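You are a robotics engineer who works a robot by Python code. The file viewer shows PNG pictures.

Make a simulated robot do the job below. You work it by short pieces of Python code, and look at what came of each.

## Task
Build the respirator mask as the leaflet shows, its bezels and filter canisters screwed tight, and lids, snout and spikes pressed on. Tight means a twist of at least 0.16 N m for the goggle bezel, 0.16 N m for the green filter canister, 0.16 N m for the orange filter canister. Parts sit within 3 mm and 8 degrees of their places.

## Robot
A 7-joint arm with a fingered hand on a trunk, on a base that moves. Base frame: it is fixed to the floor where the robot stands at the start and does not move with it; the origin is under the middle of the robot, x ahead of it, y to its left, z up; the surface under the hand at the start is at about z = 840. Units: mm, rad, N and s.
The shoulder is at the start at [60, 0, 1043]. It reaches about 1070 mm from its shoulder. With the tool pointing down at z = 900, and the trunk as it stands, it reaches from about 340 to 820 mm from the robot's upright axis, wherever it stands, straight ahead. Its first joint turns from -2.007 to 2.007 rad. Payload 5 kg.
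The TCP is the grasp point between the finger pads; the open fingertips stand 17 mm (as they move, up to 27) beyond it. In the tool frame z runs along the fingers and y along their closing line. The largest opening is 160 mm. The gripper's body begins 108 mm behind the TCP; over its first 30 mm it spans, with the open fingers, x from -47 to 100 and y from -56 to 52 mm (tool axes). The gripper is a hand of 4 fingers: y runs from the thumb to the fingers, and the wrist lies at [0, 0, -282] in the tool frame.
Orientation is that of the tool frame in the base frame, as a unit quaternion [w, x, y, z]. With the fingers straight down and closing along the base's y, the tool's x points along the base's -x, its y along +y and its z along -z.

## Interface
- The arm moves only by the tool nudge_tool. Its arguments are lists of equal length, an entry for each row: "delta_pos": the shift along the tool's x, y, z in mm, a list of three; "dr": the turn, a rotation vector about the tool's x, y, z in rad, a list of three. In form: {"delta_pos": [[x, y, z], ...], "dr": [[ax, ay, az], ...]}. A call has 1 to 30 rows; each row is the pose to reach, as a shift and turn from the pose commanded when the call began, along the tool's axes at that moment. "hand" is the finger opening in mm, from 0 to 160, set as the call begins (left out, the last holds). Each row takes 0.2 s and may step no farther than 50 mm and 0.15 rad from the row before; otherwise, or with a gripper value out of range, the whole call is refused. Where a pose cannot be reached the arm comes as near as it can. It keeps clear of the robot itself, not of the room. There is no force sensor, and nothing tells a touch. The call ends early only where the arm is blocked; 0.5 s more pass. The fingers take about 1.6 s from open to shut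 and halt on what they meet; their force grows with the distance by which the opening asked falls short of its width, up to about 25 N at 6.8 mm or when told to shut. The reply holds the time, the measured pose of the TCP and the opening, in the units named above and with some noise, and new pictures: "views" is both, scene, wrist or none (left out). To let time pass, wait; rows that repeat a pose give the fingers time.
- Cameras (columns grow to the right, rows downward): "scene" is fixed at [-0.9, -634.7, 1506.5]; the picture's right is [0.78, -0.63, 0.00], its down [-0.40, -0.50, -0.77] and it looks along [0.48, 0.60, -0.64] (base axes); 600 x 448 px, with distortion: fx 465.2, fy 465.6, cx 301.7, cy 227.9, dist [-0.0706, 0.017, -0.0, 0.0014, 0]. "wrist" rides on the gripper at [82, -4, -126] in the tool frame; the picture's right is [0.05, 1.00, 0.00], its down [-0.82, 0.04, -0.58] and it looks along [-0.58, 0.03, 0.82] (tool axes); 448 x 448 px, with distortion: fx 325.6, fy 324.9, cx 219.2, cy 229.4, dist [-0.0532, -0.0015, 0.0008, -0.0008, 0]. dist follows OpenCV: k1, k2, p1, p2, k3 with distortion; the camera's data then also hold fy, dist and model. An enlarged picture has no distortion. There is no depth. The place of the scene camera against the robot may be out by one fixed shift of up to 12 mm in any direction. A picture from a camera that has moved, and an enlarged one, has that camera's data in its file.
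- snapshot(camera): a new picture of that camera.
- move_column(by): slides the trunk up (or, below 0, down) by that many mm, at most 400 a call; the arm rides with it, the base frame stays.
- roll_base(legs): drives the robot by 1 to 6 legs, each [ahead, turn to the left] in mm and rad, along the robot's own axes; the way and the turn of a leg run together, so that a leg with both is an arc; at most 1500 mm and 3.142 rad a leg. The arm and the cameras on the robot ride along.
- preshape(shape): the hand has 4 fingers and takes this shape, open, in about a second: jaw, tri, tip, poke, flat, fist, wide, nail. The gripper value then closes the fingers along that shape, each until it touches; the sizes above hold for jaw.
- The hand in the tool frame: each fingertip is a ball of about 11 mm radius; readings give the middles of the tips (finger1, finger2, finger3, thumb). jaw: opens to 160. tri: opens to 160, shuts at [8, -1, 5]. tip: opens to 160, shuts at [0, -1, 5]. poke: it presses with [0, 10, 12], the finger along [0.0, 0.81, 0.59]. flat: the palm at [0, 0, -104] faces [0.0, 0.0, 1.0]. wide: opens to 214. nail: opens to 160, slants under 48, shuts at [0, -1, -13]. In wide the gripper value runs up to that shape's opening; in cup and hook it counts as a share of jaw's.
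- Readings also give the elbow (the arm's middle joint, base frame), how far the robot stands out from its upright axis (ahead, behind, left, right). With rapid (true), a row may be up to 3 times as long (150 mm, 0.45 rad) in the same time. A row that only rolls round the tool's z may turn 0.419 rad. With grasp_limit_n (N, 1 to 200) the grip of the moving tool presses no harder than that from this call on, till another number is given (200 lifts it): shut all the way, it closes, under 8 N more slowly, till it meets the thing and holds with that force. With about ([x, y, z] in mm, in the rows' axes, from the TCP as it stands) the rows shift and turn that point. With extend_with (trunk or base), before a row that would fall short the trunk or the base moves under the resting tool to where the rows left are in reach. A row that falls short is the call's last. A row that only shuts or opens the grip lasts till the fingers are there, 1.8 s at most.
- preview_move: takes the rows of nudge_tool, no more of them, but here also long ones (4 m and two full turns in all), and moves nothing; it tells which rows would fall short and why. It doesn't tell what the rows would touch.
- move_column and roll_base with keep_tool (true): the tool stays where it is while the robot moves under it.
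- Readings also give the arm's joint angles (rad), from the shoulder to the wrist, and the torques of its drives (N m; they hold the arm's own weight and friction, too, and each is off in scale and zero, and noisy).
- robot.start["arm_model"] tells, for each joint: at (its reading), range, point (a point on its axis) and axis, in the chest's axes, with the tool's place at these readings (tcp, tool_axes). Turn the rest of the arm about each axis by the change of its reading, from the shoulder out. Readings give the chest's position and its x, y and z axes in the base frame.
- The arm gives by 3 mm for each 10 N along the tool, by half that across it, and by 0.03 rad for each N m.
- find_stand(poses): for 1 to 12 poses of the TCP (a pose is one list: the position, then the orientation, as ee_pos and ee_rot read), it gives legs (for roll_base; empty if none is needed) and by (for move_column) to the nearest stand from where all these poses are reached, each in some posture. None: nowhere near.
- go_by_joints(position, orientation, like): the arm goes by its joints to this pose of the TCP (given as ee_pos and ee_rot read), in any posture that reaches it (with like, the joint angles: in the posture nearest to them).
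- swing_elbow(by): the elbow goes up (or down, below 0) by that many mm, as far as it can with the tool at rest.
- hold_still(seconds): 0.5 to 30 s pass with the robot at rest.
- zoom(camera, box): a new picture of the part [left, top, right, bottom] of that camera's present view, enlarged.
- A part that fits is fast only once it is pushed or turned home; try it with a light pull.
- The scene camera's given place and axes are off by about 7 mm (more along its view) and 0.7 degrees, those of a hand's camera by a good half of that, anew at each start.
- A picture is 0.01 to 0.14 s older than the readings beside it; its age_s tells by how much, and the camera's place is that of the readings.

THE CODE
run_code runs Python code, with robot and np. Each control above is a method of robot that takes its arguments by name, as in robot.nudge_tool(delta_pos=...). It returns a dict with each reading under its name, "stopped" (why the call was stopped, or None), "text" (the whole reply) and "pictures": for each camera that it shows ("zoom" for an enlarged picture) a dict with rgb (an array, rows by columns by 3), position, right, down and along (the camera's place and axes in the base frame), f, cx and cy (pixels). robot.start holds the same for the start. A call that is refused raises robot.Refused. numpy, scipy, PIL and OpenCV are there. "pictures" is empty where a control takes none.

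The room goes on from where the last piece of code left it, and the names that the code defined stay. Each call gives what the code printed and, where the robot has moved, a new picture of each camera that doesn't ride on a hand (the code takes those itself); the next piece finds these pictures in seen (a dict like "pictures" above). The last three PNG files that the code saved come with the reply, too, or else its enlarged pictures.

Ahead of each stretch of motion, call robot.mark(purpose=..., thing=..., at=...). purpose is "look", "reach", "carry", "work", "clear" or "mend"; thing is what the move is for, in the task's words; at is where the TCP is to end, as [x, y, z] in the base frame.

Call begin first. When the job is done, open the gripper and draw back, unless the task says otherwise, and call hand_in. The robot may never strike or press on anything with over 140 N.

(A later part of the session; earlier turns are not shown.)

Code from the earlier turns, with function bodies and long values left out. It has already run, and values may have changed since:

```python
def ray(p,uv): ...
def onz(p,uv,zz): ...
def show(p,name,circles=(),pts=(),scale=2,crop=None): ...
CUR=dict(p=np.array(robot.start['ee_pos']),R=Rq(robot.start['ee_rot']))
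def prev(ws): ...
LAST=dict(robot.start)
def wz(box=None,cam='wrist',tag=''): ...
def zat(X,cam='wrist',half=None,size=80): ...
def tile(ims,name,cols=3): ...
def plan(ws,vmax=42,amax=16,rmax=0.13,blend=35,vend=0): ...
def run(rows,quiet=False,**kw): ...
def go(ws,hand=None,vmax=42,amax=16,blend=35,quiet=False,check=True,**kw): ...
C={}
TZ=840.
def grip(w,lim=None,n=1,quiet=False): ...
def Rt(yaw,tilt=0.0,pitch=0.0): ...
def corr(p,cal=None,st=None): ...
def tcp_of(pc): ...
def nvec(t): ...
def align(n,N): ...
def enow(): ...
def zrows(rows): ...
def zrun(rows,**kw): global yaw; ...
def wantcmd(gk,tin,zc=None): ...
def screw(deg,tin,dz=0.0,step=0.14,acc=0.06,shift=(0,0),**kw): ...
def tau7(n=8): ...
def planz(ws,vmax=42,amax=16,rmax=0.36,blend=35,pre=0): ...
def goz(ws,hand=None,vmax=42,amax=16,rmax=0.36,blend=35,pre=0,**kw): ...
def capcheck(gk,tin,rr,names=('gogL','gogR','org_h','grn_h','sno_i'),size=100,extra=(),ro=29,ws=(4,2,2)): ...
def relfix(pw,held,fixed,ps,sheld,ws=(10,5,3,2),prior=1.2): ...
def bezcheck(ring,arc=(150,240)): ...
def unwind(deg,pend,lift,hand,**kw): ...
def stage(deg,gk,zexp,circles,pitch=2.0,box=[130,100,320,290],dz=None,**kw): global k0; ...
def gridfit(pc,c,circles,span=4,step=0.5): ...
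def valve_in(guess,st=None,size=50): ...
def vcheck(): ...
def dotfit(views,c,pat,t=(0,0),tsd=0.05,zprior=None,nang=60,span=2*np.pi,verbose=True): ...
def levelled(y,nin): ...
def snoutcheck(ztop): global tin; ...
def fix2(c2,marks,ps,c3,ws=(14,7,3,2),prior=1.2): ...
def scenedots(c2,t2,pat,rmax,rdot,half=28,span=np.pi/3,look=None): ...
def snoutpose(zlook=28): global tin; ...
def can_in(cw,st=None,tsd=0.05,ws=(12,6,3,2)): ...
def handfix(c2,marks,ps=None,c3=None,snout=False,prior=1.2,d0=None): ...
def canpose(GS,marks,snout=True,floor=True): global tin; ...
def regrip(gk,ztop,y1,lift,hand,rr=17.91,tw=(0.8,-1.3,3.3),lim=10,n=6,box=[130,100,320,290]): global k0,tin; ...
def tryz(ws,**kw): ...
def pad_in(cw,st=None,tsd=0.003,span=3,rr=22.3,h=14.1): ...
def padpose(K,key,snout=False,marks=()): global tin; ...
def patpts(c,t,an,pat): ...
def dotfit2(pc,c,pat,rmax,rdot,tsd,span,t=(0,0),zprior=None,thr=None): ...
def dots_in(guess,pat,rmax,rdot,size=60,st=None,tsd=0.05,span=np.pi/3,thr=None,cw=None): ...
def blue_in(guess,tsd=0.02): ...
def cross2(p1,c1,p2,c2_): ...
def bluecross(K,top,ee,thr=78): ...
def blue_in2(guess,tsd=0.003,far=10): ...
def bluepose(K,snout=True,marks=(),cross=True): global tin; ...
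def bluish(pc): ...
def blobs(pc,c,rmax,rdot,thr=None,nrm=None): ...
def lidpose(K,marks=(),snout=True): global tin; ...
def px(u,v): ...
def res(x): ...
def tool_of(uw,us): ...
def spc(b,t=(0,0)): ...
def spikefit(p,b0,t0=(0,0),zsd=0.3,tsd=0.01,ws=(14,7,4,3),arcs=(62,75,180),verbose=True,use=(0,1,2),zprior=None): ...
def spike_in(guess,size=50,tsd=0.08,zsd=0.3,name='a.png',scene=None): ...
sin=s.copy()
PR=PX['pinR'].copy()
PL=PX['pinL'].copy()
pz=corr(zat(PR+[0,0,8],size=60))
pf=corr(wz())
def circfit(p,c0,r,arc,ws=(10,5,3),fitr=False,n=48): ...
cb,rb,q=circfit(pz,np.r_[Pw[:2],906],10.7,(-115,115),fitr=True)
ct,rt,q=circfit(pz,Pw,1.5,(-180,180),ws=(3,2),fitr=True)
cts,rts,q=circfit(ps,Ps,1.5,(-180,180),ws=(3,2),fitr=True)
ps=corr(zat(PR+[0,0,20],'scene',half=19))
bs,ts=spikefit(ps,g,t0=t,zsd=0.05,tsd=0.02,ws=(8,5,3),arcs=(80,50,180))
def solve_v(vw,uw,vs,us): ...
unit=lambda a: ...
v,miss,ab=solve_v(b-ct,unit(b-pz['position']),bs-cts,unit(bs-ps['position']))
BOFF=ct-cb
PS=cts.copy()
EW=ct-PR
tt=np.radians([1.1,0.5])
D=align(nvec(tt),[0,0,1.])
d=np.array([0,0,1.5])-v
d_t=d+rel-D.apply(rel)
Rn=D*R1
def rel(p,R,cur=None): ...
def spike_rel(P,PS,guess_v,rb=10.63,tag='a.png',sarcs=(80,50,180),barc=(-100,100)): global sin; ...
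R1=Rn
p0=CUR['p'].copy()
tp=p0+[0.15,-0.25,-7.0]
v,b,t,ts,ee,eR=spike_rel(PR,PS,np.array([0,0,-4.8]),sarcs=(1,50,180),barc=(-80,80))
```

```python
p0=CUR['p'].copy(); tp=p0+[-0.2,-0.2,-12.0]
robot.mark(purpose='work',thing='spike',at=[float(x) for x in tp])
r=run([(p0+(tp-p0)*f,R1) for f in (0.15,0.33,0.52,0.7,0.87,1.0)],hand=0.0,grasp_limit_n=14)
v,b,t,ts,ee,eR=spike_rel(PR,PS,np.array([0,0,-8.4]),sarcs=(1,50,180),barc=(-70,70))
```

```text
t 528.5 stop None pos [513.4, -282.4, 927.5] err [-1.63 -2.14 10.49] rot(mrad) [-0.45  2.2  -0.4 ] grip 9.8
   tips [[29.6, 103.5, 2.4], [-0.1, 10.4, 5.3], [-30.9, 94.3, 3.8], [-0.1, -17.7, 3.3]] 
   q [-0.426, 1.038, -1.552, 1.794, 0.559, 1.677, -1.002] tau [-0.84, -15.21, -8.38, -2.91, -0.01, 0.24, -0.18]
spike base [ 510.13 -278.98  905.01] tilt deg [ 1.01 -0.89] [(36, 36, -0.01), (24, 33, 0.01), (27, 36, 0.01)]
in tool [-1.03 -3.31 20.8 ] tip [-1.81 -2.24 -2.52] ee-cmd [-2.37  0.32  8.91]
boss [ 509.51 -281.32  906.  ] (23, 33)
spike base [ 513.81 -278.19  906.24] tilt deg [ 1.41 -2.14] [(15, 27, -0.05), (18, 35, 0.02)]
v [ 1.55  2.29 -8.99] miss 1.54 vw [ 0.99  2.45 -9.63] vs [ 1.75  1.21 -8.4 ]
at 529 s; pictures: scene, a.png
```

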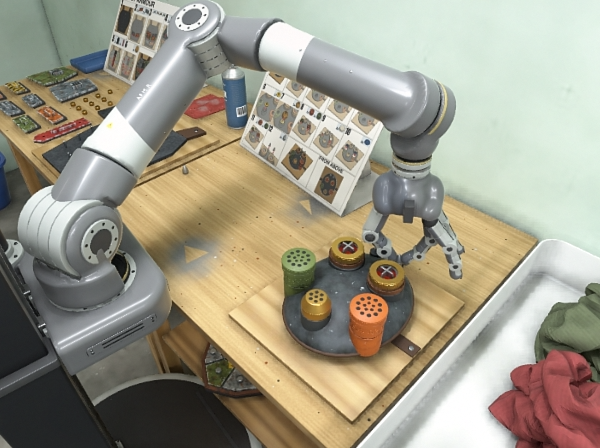

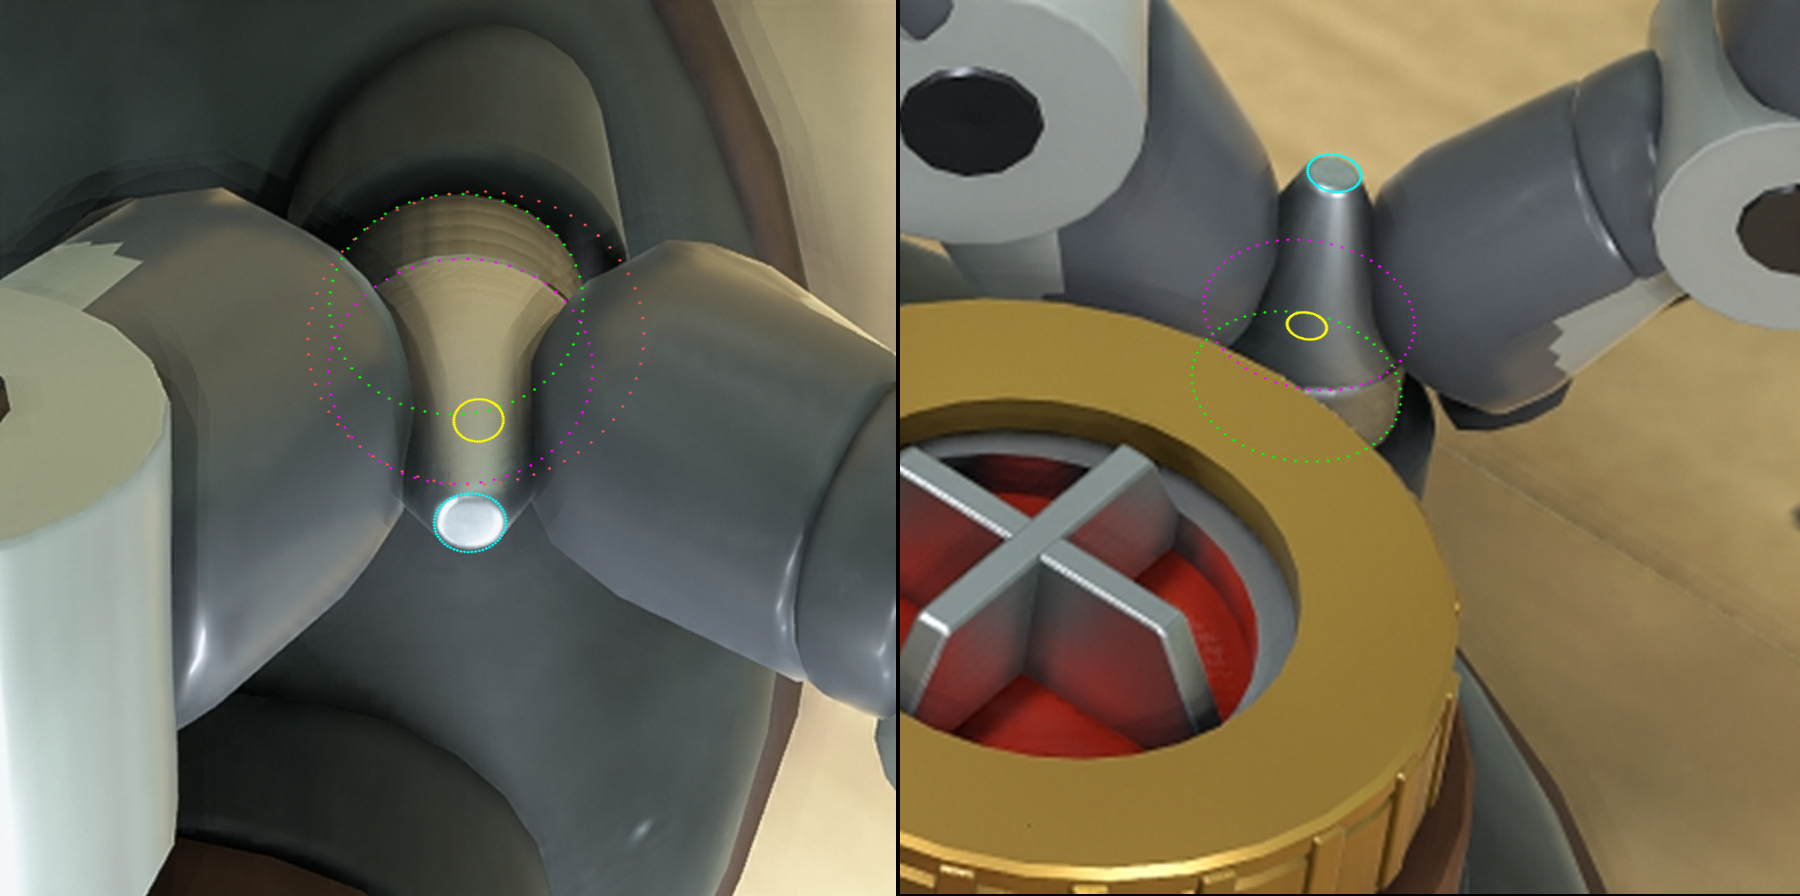

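```python
tipS0=bs_tip=None
p0=CUR['p'].copy(); tp=p0+[0,0,10.8]
robot.mark(purpose='work',thing='spike',at=[float(x) for x in tp])
ps0=corr(zat(PR+[0,0,6],'scene',half=19))
c0,_,q=circfit(ps0,onz(ps0,px(1334-900,174),929.4),1.9,(-180,180),ws=(4,3)); print(c0,q)
r=run([(p0+(tp-p0)*f,R1) for f in (0.35,0.7,1.0)])
s,b,t,pw,ee,eR=spike_in(sin)
ps=corr(zat(PR+[0,0,6],'scene',half=19)); pz=corr(zat(PR+[0,0,3],size=55))
c1,_,q=circfit(ps,c0,1.9,(-180,180),ws=(8,4,3)); print(c1,q)
tile([show(pz,None,spc(b,t)),show(ps,None,[(c0,1.9),(c1,1.9)],crop=(75,0,525,447))],'a.png',2)
```

```text
[ 513.08 -278.67  929.4 ] (28, 47)
t 529.4 stop None pos [513.1, -280.9, 928.4] err [-1.93 -0.64  0.59] rot(mrad) [-0.01  6.65 -0.48] grip 9.3
   tips [[29.6, 103.5, 2.4], [-0.1, 10.4, 5.3], [-30.9, 94.3, 3.8], [-0.1, -17.7, 3.3]] 
   q [-0.426, 1.031, -1.552, 1.791, 0.548, 1.681, -0.998] tau [-0.86, -20.37, -15.77, -6.98, 0.34, 0.29, -0.15]
spike base [ 511.38 -279.17  905.87] tilt deg [ 0.61 -0.5 ] [(36, 36, -0.0), (21, 35, -0.01), (32, 35, -0.02)]
in tool [-0.5  -3.51 20.85] tip [-1.01 -2.53 -2.47] ee-cmd [-1.36 -0.45 -0.97]
[ 513.24 -278.65  929.4 ] (29, 48)
at 529 s; pictures: scene, a.png
```

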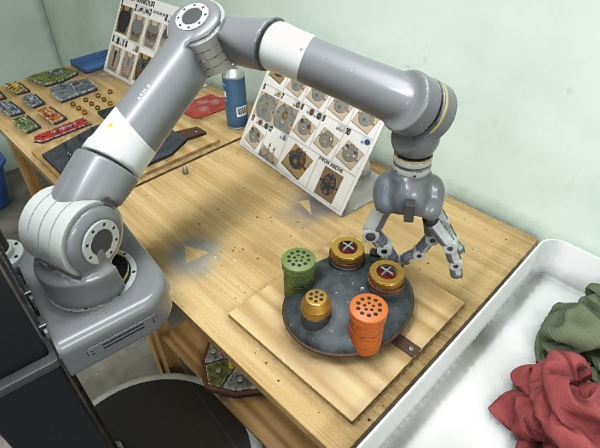

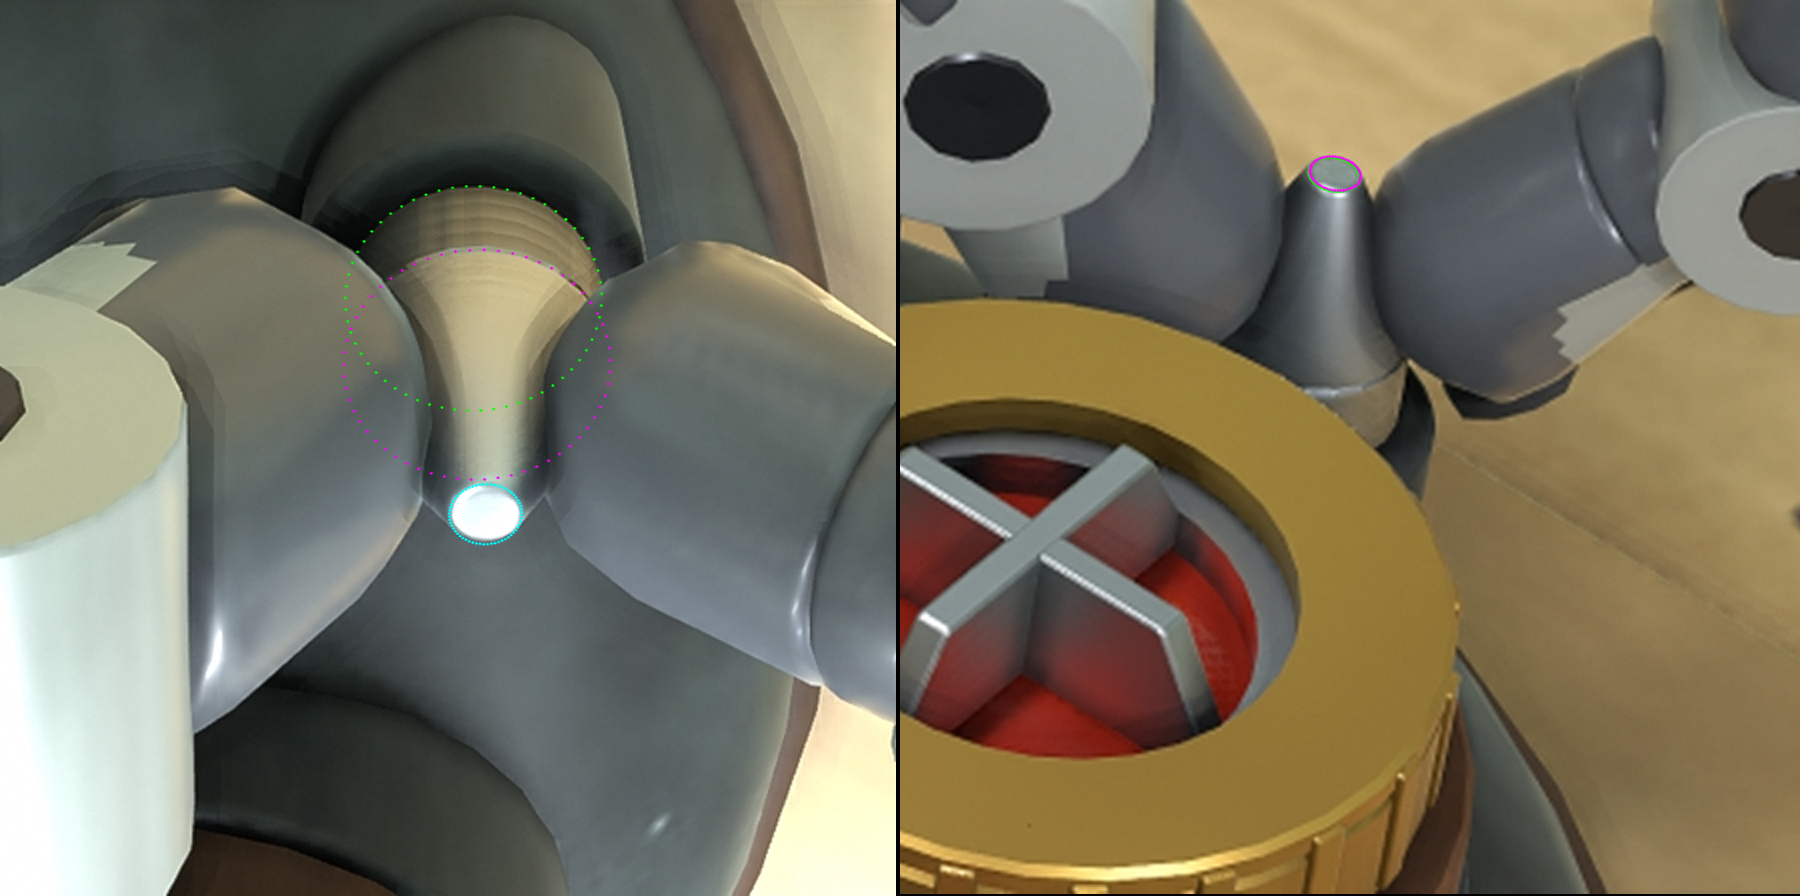

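```python
p0=CUR['p'].copy(); tp=p0+[0,0,-1.5]
robot.mark(purpose='clear',thing='spike',at=[float(x) for x in p0+[0,0,50]])
r=run([(tp,R1)]*2,hand=28.0,grasp_limit_n=8)
SA=np.array([396.8,333.9,TZ]); R2=Rt(-95,0.025); EM=np.array([-2.0,-1.0,2.5])
wantS=np.array([0.3,-2.0,19.3])
tp=SA+[0,0.5,5]-R2.apply(wantS)-EM
p0=CUR['p'].copy()
ws=[(p0+[0,0,62],R1),(np.array([435,-110,990.]),Rt(-125,0.025)),(np.array([tp[0]+2,290,935.]),Rt(-98,0.025)),(tp+[0,0,40],R2),(tp,R2)]
rows=plan(ws,46,16,blend=30)
print(len(rows),prev(rows)['text']); print([np.round(p).tolist() for p,R in rows])
pz=corr(zat(PR+[0,0,3],size=70)); ps=corr(zat(PR+[0,0,6],'scene',half=24))
tile([show(pz,None),show(ps,None,[(c0,1.9)],crop=(75,0,525,447))],'a.png',2)
```

```text
t 530.3 stop None pos [514.3, -280.1, 928.5] err [-0.73  0.16  2.19] rot(mrad) [0.69 4.83 1.43] grip 23.9
   tips [[30.0, 106.3, 0.2], [-0.2, 18.7, 5.1], [-29.7, 98.5, 1.6], [-0.4, -24.7, 3.4]] 
   q [-0.431, 1.033, -1.552, 1.792, 0.55, 1.679, -0.997] tau [0.37, -18.85, -14.64, -5.93, 0.14, 0.1, -0.15]
19 every row is in reach
fingertips at the last pose, as now bent (base frame): [[505.0, 356.0, 869.0], [416.0, 333.0, 861.0], [493.0, 296.0, 866.0], [373.0, 337.0, 861.0]]
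[[515.0, -280.0, 942.0], [514.0, -278.0, 972.0], [498.0, -245.0, 989.0], [480.0, -205.0, 989.0], [461.0, -165.0, 989.0], [443.0, -125.0, 990.0], [433.0, -83.0, 986.0], [429.0, -39.0, 980.0], [426.0, 4.0, 974.0], [422.0, 48.0, 968.0], [419.0, 91.0, 962.0], [415.0, 134.0, 956.0], [411.0, 178.0, 950.0], [408.0, 221.0, 944.0], [404.0, 265.0, 938.0], [402.0, 306.0, 923.0], [400.0, 332.0, 898.0], [400.0, 335.0, 874.0], [400.0, 335.0, 862.0]]
at 530 s; pictures: scene, a.png
```

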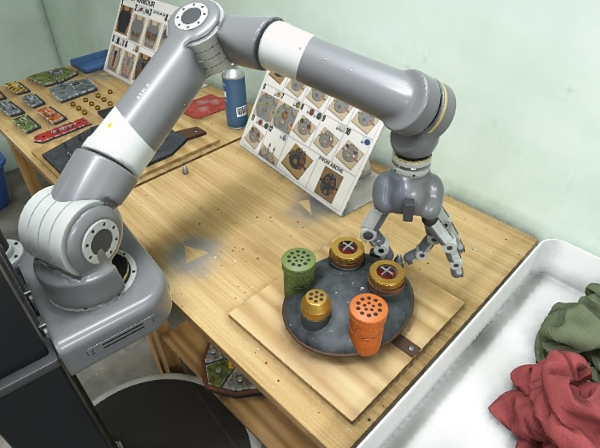

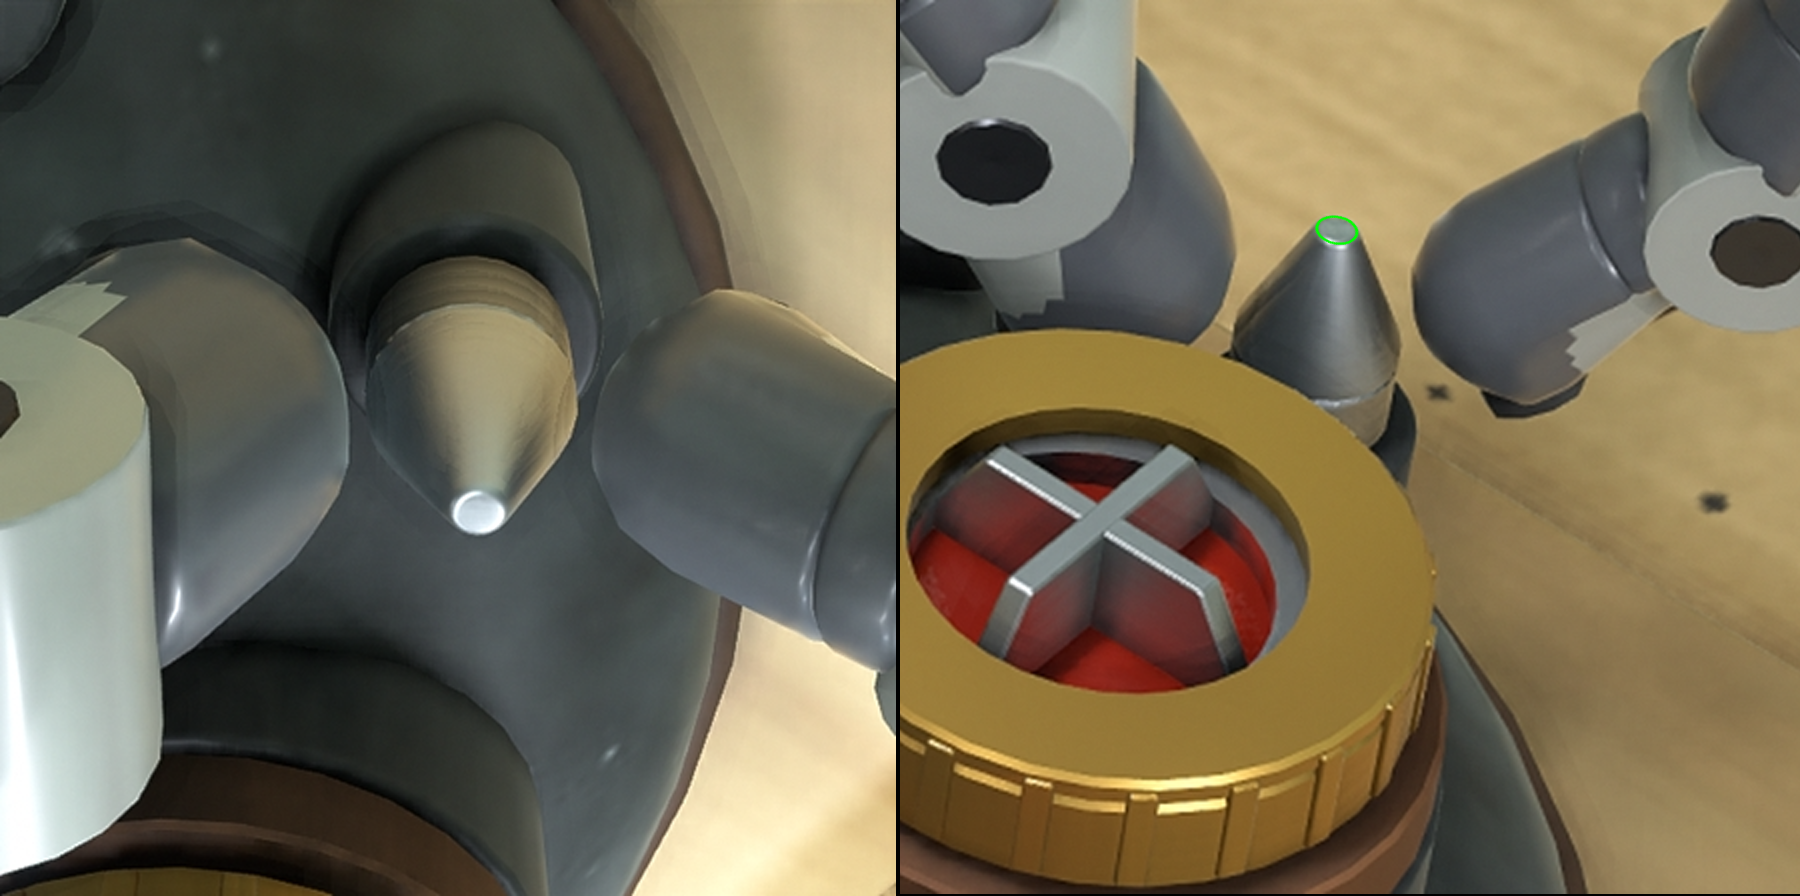

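```python
robot.mark(purpose='reach',thing='spike',at=[float(x) for x in tp])
ws[-1]=(tp+[0,0,2],R2)
r=go(ws,hand=32,vmax=46,blend=30)
R1=R2; yaw=-95
pw=corr(zat(SA+[0,0,10],size=60)); ee,eR=tcp_of(pw)
ps=corr(zat(SA+[0,0,14],'scene',half=16))
tile([show(pw,None,spc(SA),pts=[ee+eR.apply(q) for q in LAST['fingertips']]),show(ps,None,spc(SA),crop=(75,0,525,447))],'a.png',2)
```

```text
t 534.6 stop None pos [397.8, 337.2, 867.8] err [-2.49  2.23  3.75] rot(mrad) [-0.42 -1.87  0.98] grip 31.6
   tips [[30.0, 121.9, -12.3], [0.1, 26.2, 6.1], [-30.1, 124.8, -14.7], [-0.5, -29.5, 4.1]] 
   q [-1.838, 1.407, -1.733, 2.014, 0.705, 1.979, -0.764] tau [-0.54, -19.31, -16.2, -2.65, 0.23, 0.07, -0.23]
at 535 s; pictures: scene, a.png
```

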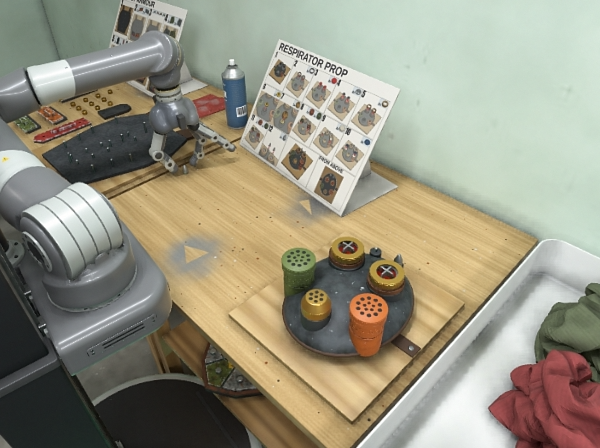

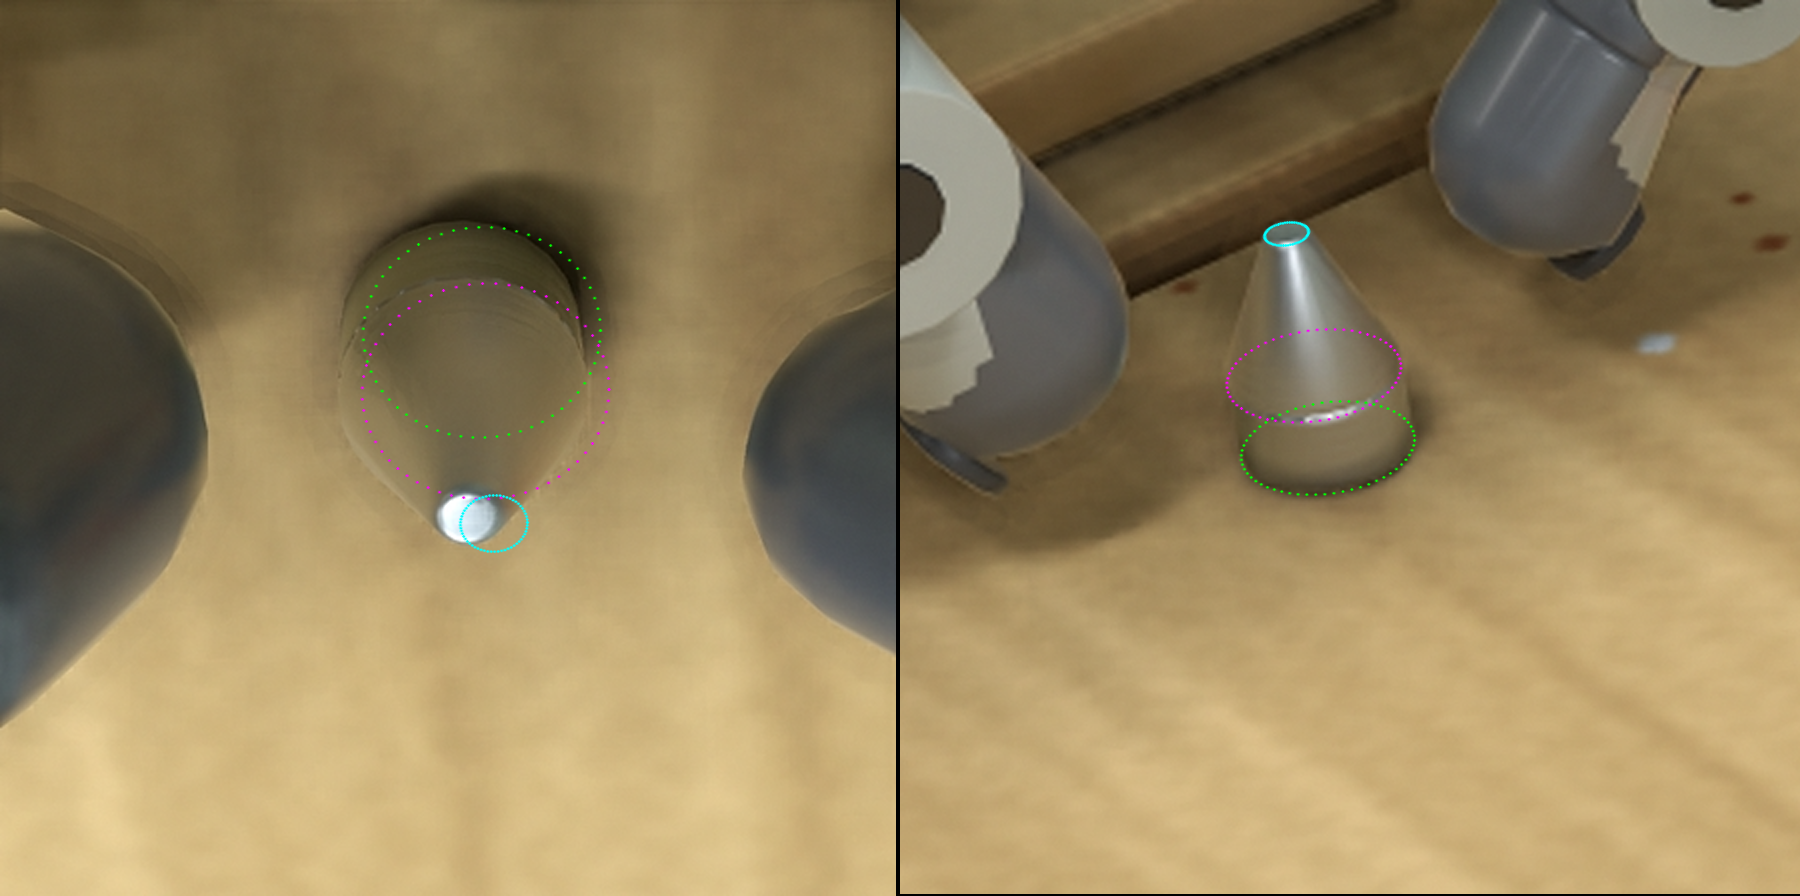

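```python
tipw=onz(pw,np.array([466,518])/2,TZ+23.35)
b,t=spikefit(pw,np.r_[tipw[:2],TZ],zsd=0.1,tsd=0.002,ws=(6,4,3))
s=eR.inv().apply(b-ee); print('tool',s,'ee-cmd',ee-CUR['p'])
wantS=np.array([0.0,-2.0,20.0])
d=R1.apply(s-wantS); print(d)
assert abs(d[0])<4 and abs(d[1])<4 and -9.5<d[2]<-4
p0=CUR['p'].copy(); tp=p0+d*[0.75,0.75,1]
robot.mark(purpose='reach',thing='spike',at=[float(x) for x in tp])
r=run([(p0+(tp-p0)*f,R1) for f in (0.6,1.0)])
pw=corr(zat(b+[0,0,10],size=60)); ee,eR=tcp_of(pw)
b,t=spikefit(pw,b,zsd=0.1,tsd=0.002,ws=(20,12,6,3))
s=eR.inv().apply(b-ee); print('tool',s,'ee-cmd',ee-CUR['p'])
if abs(s[0])<1.3 and abs(s[1]+2)<2 and 18.3<s[2]<21.6:
    r=grip(0,8,n=3)
    s,b,t,pw,ee,eR=spike_in(s+[0,-1,0])
ps=corr(zat(SA+[0,0,14],'scene',half=16))
tile([show(pw,None,spc(b,t)),show(ps,None,spc(SA),crop=(75,0,525,447))],'a.png',2)
```

```text
spike base [395.33 334.43 840.22] tilt deg [ 0.02 -0.01] [(29, 36, 0.01), (20, 32, 0.06), (15, 36, -0.22)]
tool [-3.02 -1.25 27.01] ee-cmd [-4.14  2.46  3.2 ]
[ 0.66 -3.09 -6.99]
t 535.4 stop None pos [397.5, 331.9, 858.8] err [-3.28 -0.75  1.74] rot(mrad) [-0.38 -1.87 -1.85] grip 31.6
   tips [[30.0, 121.9, -12.3], [0.1, 26.2, 6.1], [-30.1, 124.8, -14.7], [-0.5, -29.5, 4.1]] 
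   q [-1.834, 1.424, -1.728, 2.03, 0.721, 1.979, -0.778] tau [-0.13, -19.35, -15.12, -2.4, 0.09, 0.13, -0.23]
spike base [395.32 335.94 840.22] tilt deg [-0.01  0.  ] [(28, 36, -0.01), (27, 36, 0.09), (13, 35, -0.23)]
tool [ 1.83 -1.94 19.62] ee-cmd [-4.22  1.33  2.82]
at 535 s; pictures: scene, a.png
```

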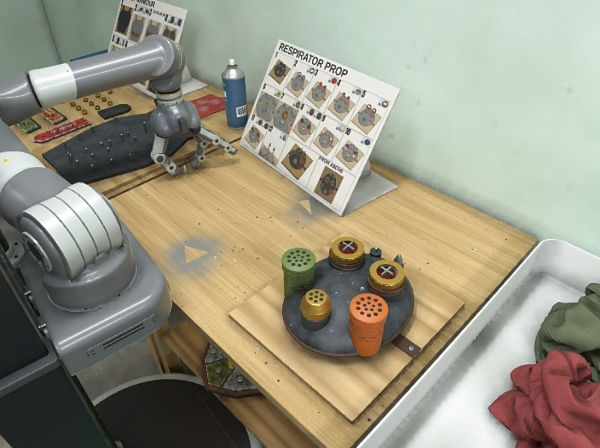

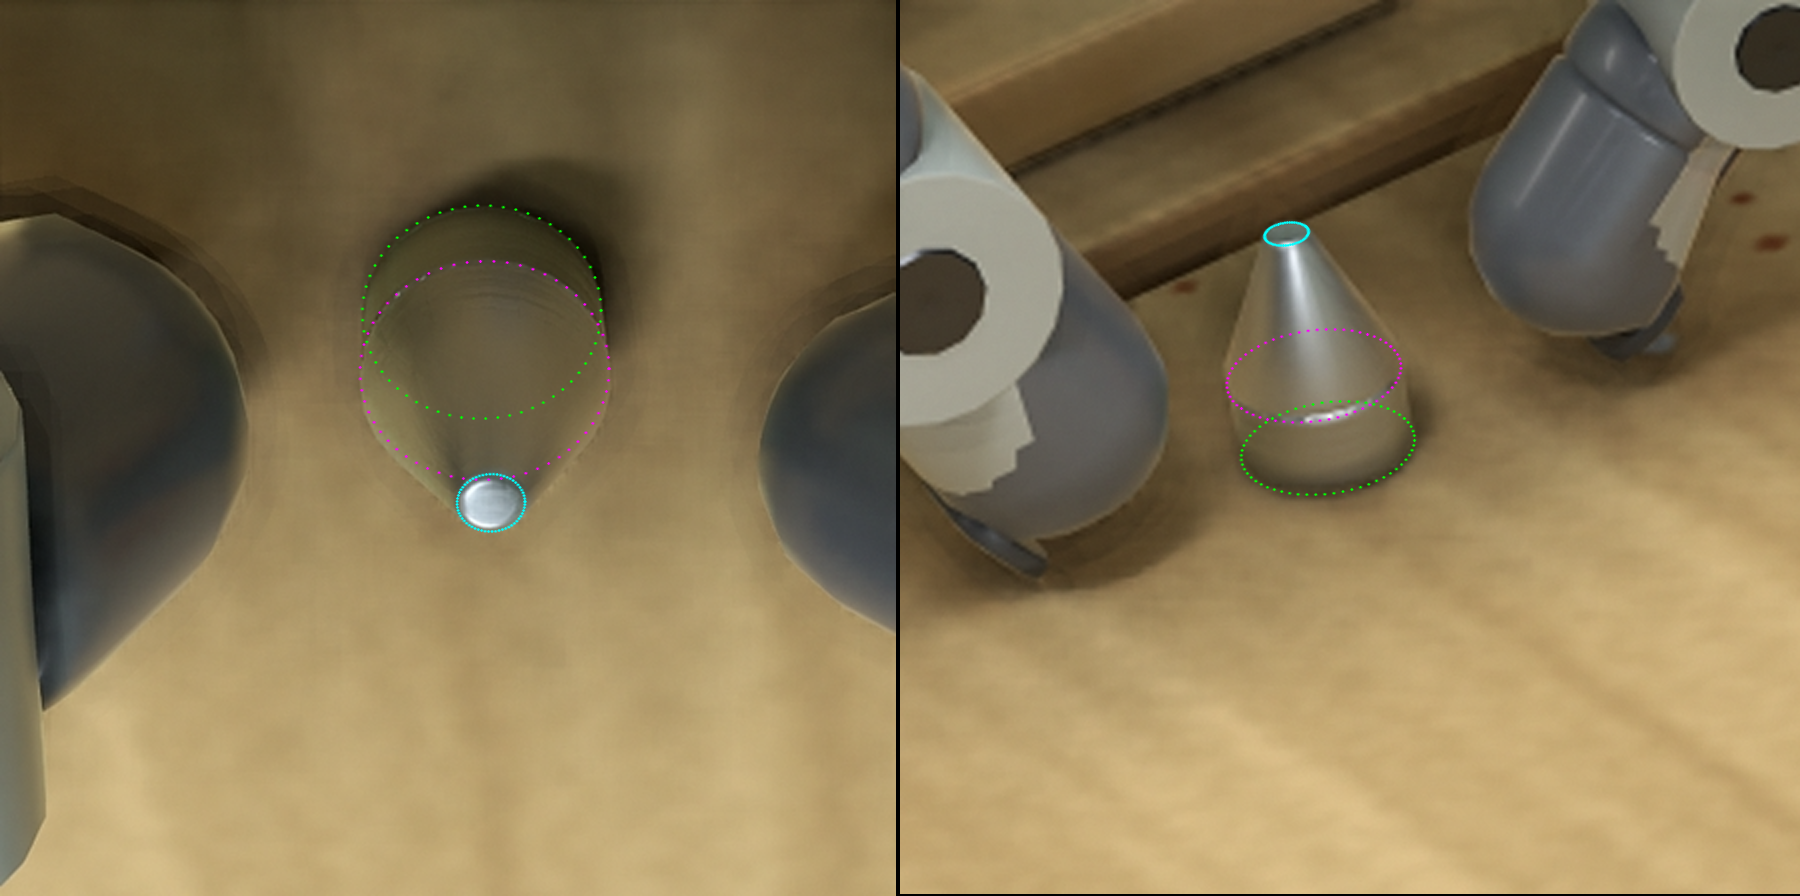

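```python
tp=CUR['p']+R1.apply([0.9,0,-0.4])
robot.mark(purpose='reach',thing='spike',at=[float(x) for x in tp])
r=run([(tp,R1)]*3,hand=0.0,grasp_limit_n=8)
ee,eR=tcp_of(corr(wz()))
pw=corr(zat(b+[0,0,10],size=50)); ee,eR=tcp_of(pw)
b,t=spikefit(pw,b,zsd=0.1,tsd=0.05,ws=(24,14,8,4,3),arcs=(55,45,180))
s=eR.inv().apply(b-ee); print('tool',s,'ee-cmd',ee-CUR['p'])
ps=corr(zat(SA+[0,0,14],'scene',half=16))
tile([show(pw,None,spc(b,t),pts=[ee+eR.apply(q) for q in LAST['fingertips']]),show(ps,None,spc(SA),crop=(75,0,525,447))],'a.png',2)
```

```text
t 537.5 stop None pos [398.1, 333.6, 861.9] err [-2.75  0.05  4.44] rot(mrad) [-0.38 -1.87 -1.85] grip 8.8
   tips [[30.4, 102.8, 0.6], [0.2, 14.1, 5.6], [-30.1, 103.5, 1.1], [-0.4, -16.9, 3.6]] 
   q [-1.833, 1.424, -1.728, 2.025, 0.721, 1.981, -0.777] tau [-0.07, -18.51, -15.97, -2.17, 0.1, 0.15, -0.26]
spike base [398.5  335.6  840.22] tilt deg [-0.95 -6.36] [(36, 36, 0.0), (9, 24, 0.02), (17, 22, -0.01)]
tool [ 0.93 -0.58 20.53] ee-cmd [-2.38  1.13  3.3 ]
at 537 s; pictures: scene, a.png
```

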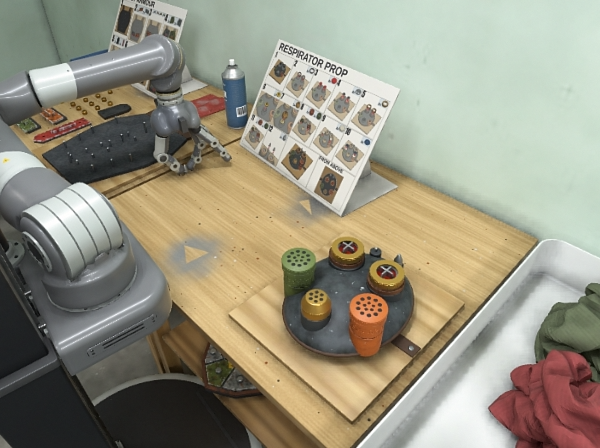

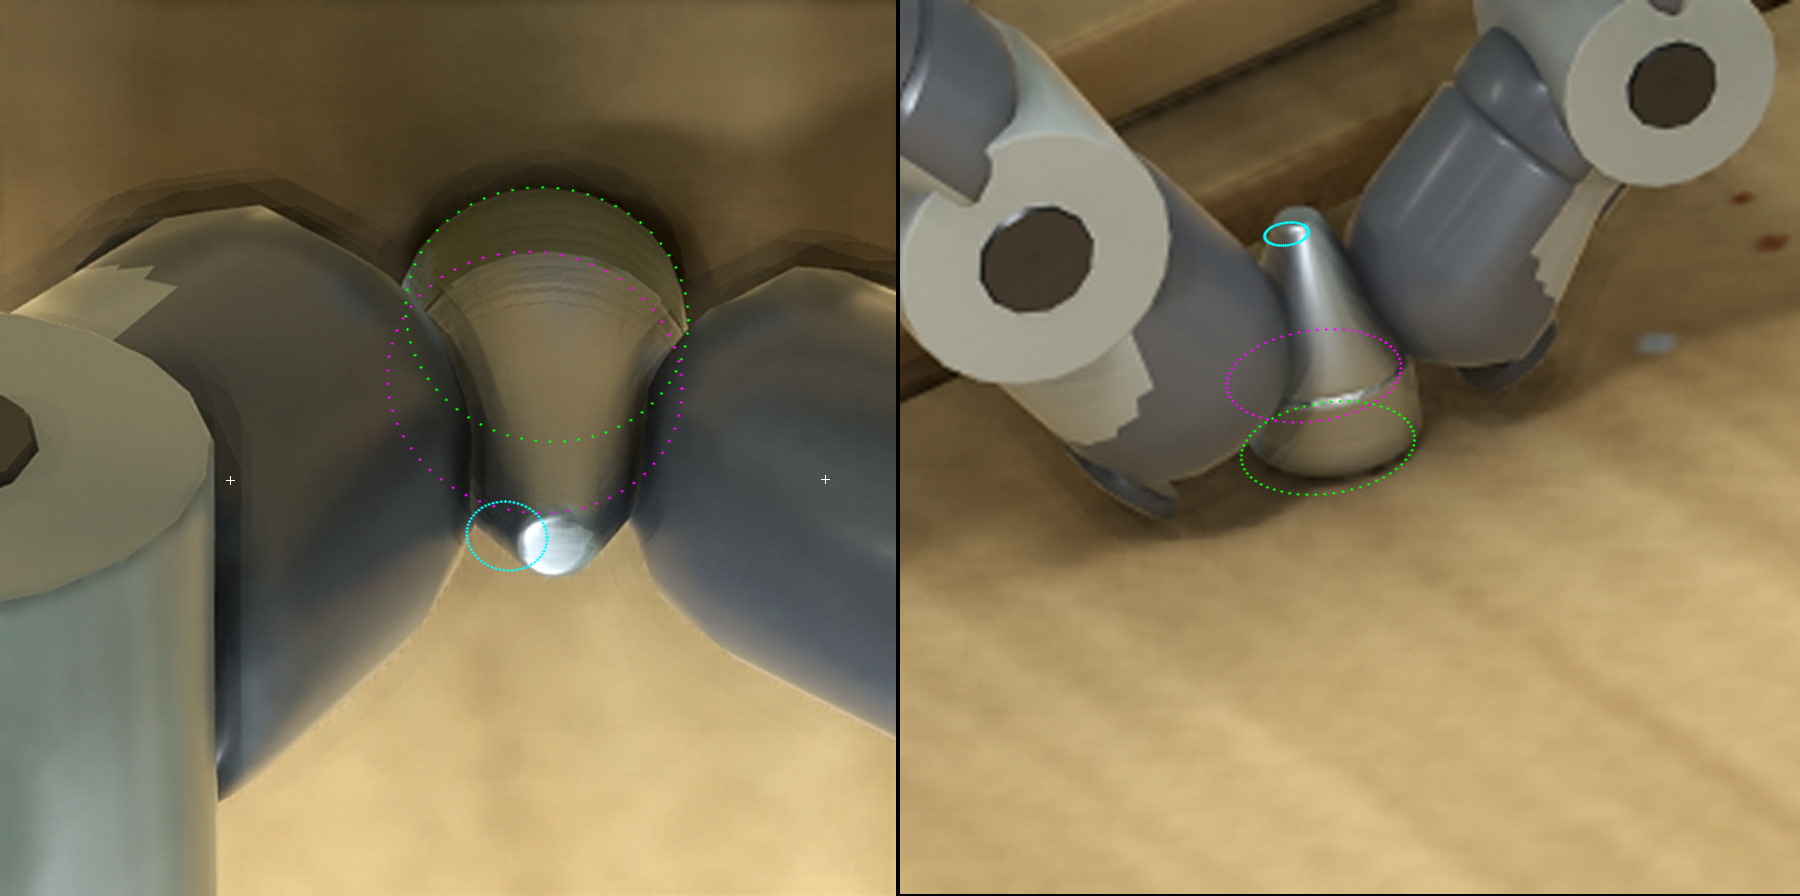

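```python
tipw=onz(pw,np.array([556,545])/2,TZ+23.35)
b,t=spikefit(pw,np.r_[b[:2],TZ],t0=(0,0),zsd=0.1,tsd=0.1,ws=(6,4,3),arcs=(55,45,180))
sin=eR.inv().apply(b-ee); nin=eR.inv().apply(nvec(t)); print(sin,nin,tipw)
e2,R_2=tcp_of(pf)
def onx(uv,x):
    o=R_2.inv().apply(pf['position']-e2); u=R_2.inv().apply(ray(pf,np.array(uv)/2)[0]); return o+u*(x-o[0])/u[0]
K1=onx((286,403),13); K2=onx((62,500),16); K3=onx((607,412),11); print('thumb knuckles',K1,K2,'finger',K3)
def clr(yw,extra):
    R=Rt(yw,0.025); tcp=np.array([PL[0],PL[1],906])-R.apply(sin); out={}
    parts={'ball':([0,-17-extra,3.6],12.5),'kn':([0,K1[1]+2-extra,K1[2]],14),'kn+':([10,K1[1]+2-extra,K1[2]],13),'kn-':([-10,K1[1]+2-extra,K1[2]],13),'mid':([0,(K1[1]-15)/2-extra,(K1[2]+3.6)/2],13),'k2':([0,K2[1]-extra,K2[2]],18),'f':([0,14+extra,5.6],11),'fk':([0,K3[1]+4+extra,K3[2]],13)}
    for nm,(q,rr) in parts.items():
        X=tcp+R.apply(q)
        for on,c,rad,top in (('gogL',C['bezL'],31,946),('gogR',C['bezR'],31,946)):
            out[nm,on]=np.hypot(max(np.linalg.norm(X[:2]-c[:2])-rad,0),max(X[2]-top,0))-rr
        out[nm,'spike']=min(np.hypot(np.linalg.norm(X[:2]-PR[:2])-(8 if h<8 else 8-(h-8)*0.39),X[2]-906-h) for h in np.linspace(0,23.5,30))-rr
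    return [(k,round(float(v),1)) for k,v in sorted(out.items(),key=lambda a:a[1])[:3]]
for yw in (0,-10,-20,-30,-40): print(yw,clr(yw,8))
tile([show(pw,None,spc(b,t))],'a.png',1)
```

```text
spike base [398.16 335.61 840.21] tilt deg [-0.83  0.47] [(36, 36, -0.0), (32, 36, 0.02), (17, 28, -0.07)]
[ 0.92 -0.91 20.53] [ 0.01  0.03 -1.  ] [398.36 335.3  863.56]
thumb knuckles [ 13.   -30.86 -16.14] [ 16.   -55.85 -50.61] finger [ 11.    31.37 -10.31]
0 [(('kn', 'spike'), 3.0), (('kn-', 'spike'), 4.3), (('mid', 'spike'), 4.5)]
-10 [(('kn-', 'spike'), 2.7), (('kn', 'spike'), 5.6), (('mid', 'spike'), 6.5)]
-20 [(('kn-', 'spike'), 4.1), (('mid', 'spike'), 10.0), (('kn', 'spike'), 10.1)]
-30 [(('kn-', 'spike'), 8.0), (('kn+', 'gogL'), 10.1), (('kn+', 'gogR'), 11.4)]
-40 [(('kn+', 'gogL'), 3.5), (('kn', 'gogR'), 11.0), (('k2', 'gogR'), 11.5)]
at 537 s; pictures: a.png
```

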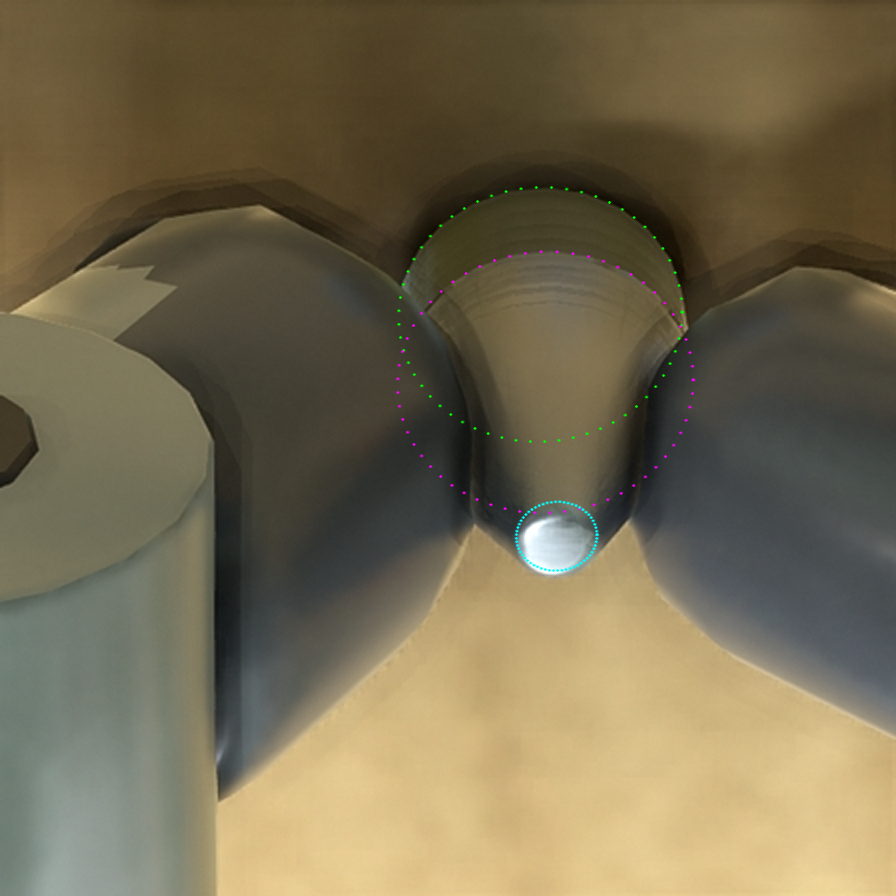

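```python
R2=Rt(-30,0.025); EM=np.array([-1.2,-0.8,1.8])
tp=PL+[0,0,18]-R2.apply(sin)-EM
p0=CUR['p'].copy()
ws=[(p0+[1,-3,45],R1),(np.array([425,120,955.]),Rt(-70,0.025)),(np.array([494,-185,982.]),Rt(-33,0.025)),(tp+[0,3,14],R2),(tp,R2)]
rows=plan(ws,40,10,blend=30)
print(len(rows),prev(rows)['text']); print([np.round(p).tolist() for p,R in rows])
robot.mark(purpose='carry',thing='spike',at=[float(x) for x in tp])
r=go(ws,vmax=40,amax=10,blend=30)
R1=R2; yaw=-30
s,b,t,pw,ee,eR=spike_in(sin)
pz=corr(zat(PL+[0,0,8],size=60)); ps=corr(zat(PL+[0,0,18],'scene',half=22)); pf=corr(wz())
tile([show(pz,None,spc(b,t)+[(PL,1.5),([PL[0],PL[1],906],10.5)]),show(ps,None,spc(b,t)+[(PL,1.5),([PL[0],PL[1],906],10.5)],crop=(75,0,525,447))],'a.png',2)
show(pf,'b.png',[(C['bezL'][:3],17.91),(C['bezR'][:3],17.91),([PR[0],PR[1],929.4],2)])
```

```text
20 every row is in reach
fingertips at the last pose, as now bent (base frame): [[532.0, -125.0, 956.0], [514.0, -217.0, 948.0], [585.0, -154.0, 955.0], [498.0, -244.0, 949.0]]
[[401.0, 333.0, 867.0], [402.0, 331.0, 886.0], [404.0, 313.0, 907.0], [408.0, 276.0, 916.0], [412.0, 240.0, 925.0], [416.0, 203.0, 934.0], [420.0, 166.0, 944.0], [424.0, 129.0, 952.0], [431.0, 92.0, 957.0], [440.0, 55.0, 961.0], [448.0, 18.0, 964.0], [457.0, -20.0, 967.0], [465.0, -57.0, 971.0], [473.0, -94.0, 974.0], [482.0, -131.0, 977.0], [490.0, -168.0, 980.0], [498.0, -197.0, 977.0], [505.0, -218.0, 969.0], [508.0, -228.0, 959.0], [508.0, -229.0, 951.0]]
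t 542.0 stop None pos [507.5, -229.9, 954.3] err [-0.71 -0.65  3.1 ] rot(mrad) [ 1.91 -0.02 -0.3 ] grip 8.7
   tips [[29.9, 94.5, 4.1], [0.2, 14.1, 5.6], [-30.0, 93.8, 4.3], [-0.4, -16.9, 3.6]] 
   q [-0.452, 0.59, -1.241, 1.831, 0.232, 1.403, -2.447] tau [-0.51, -16.08, -9.2, -9.42, 0.32, 0.19, -0.15]
spike base [ 507.08 -228.88  932.87] tilt deg [0.45 1.41] [(32, 33, -0.01), (24, 30, 0.03), (25, 35, 0.02)]
in tool [ 1.   -0.8  20.49] tip [ 0.49 -0.05 -2.85] ee-cmd [-0.08  0.05  2.17]
at 542 s; pictures: scene, a.png, b.png
```

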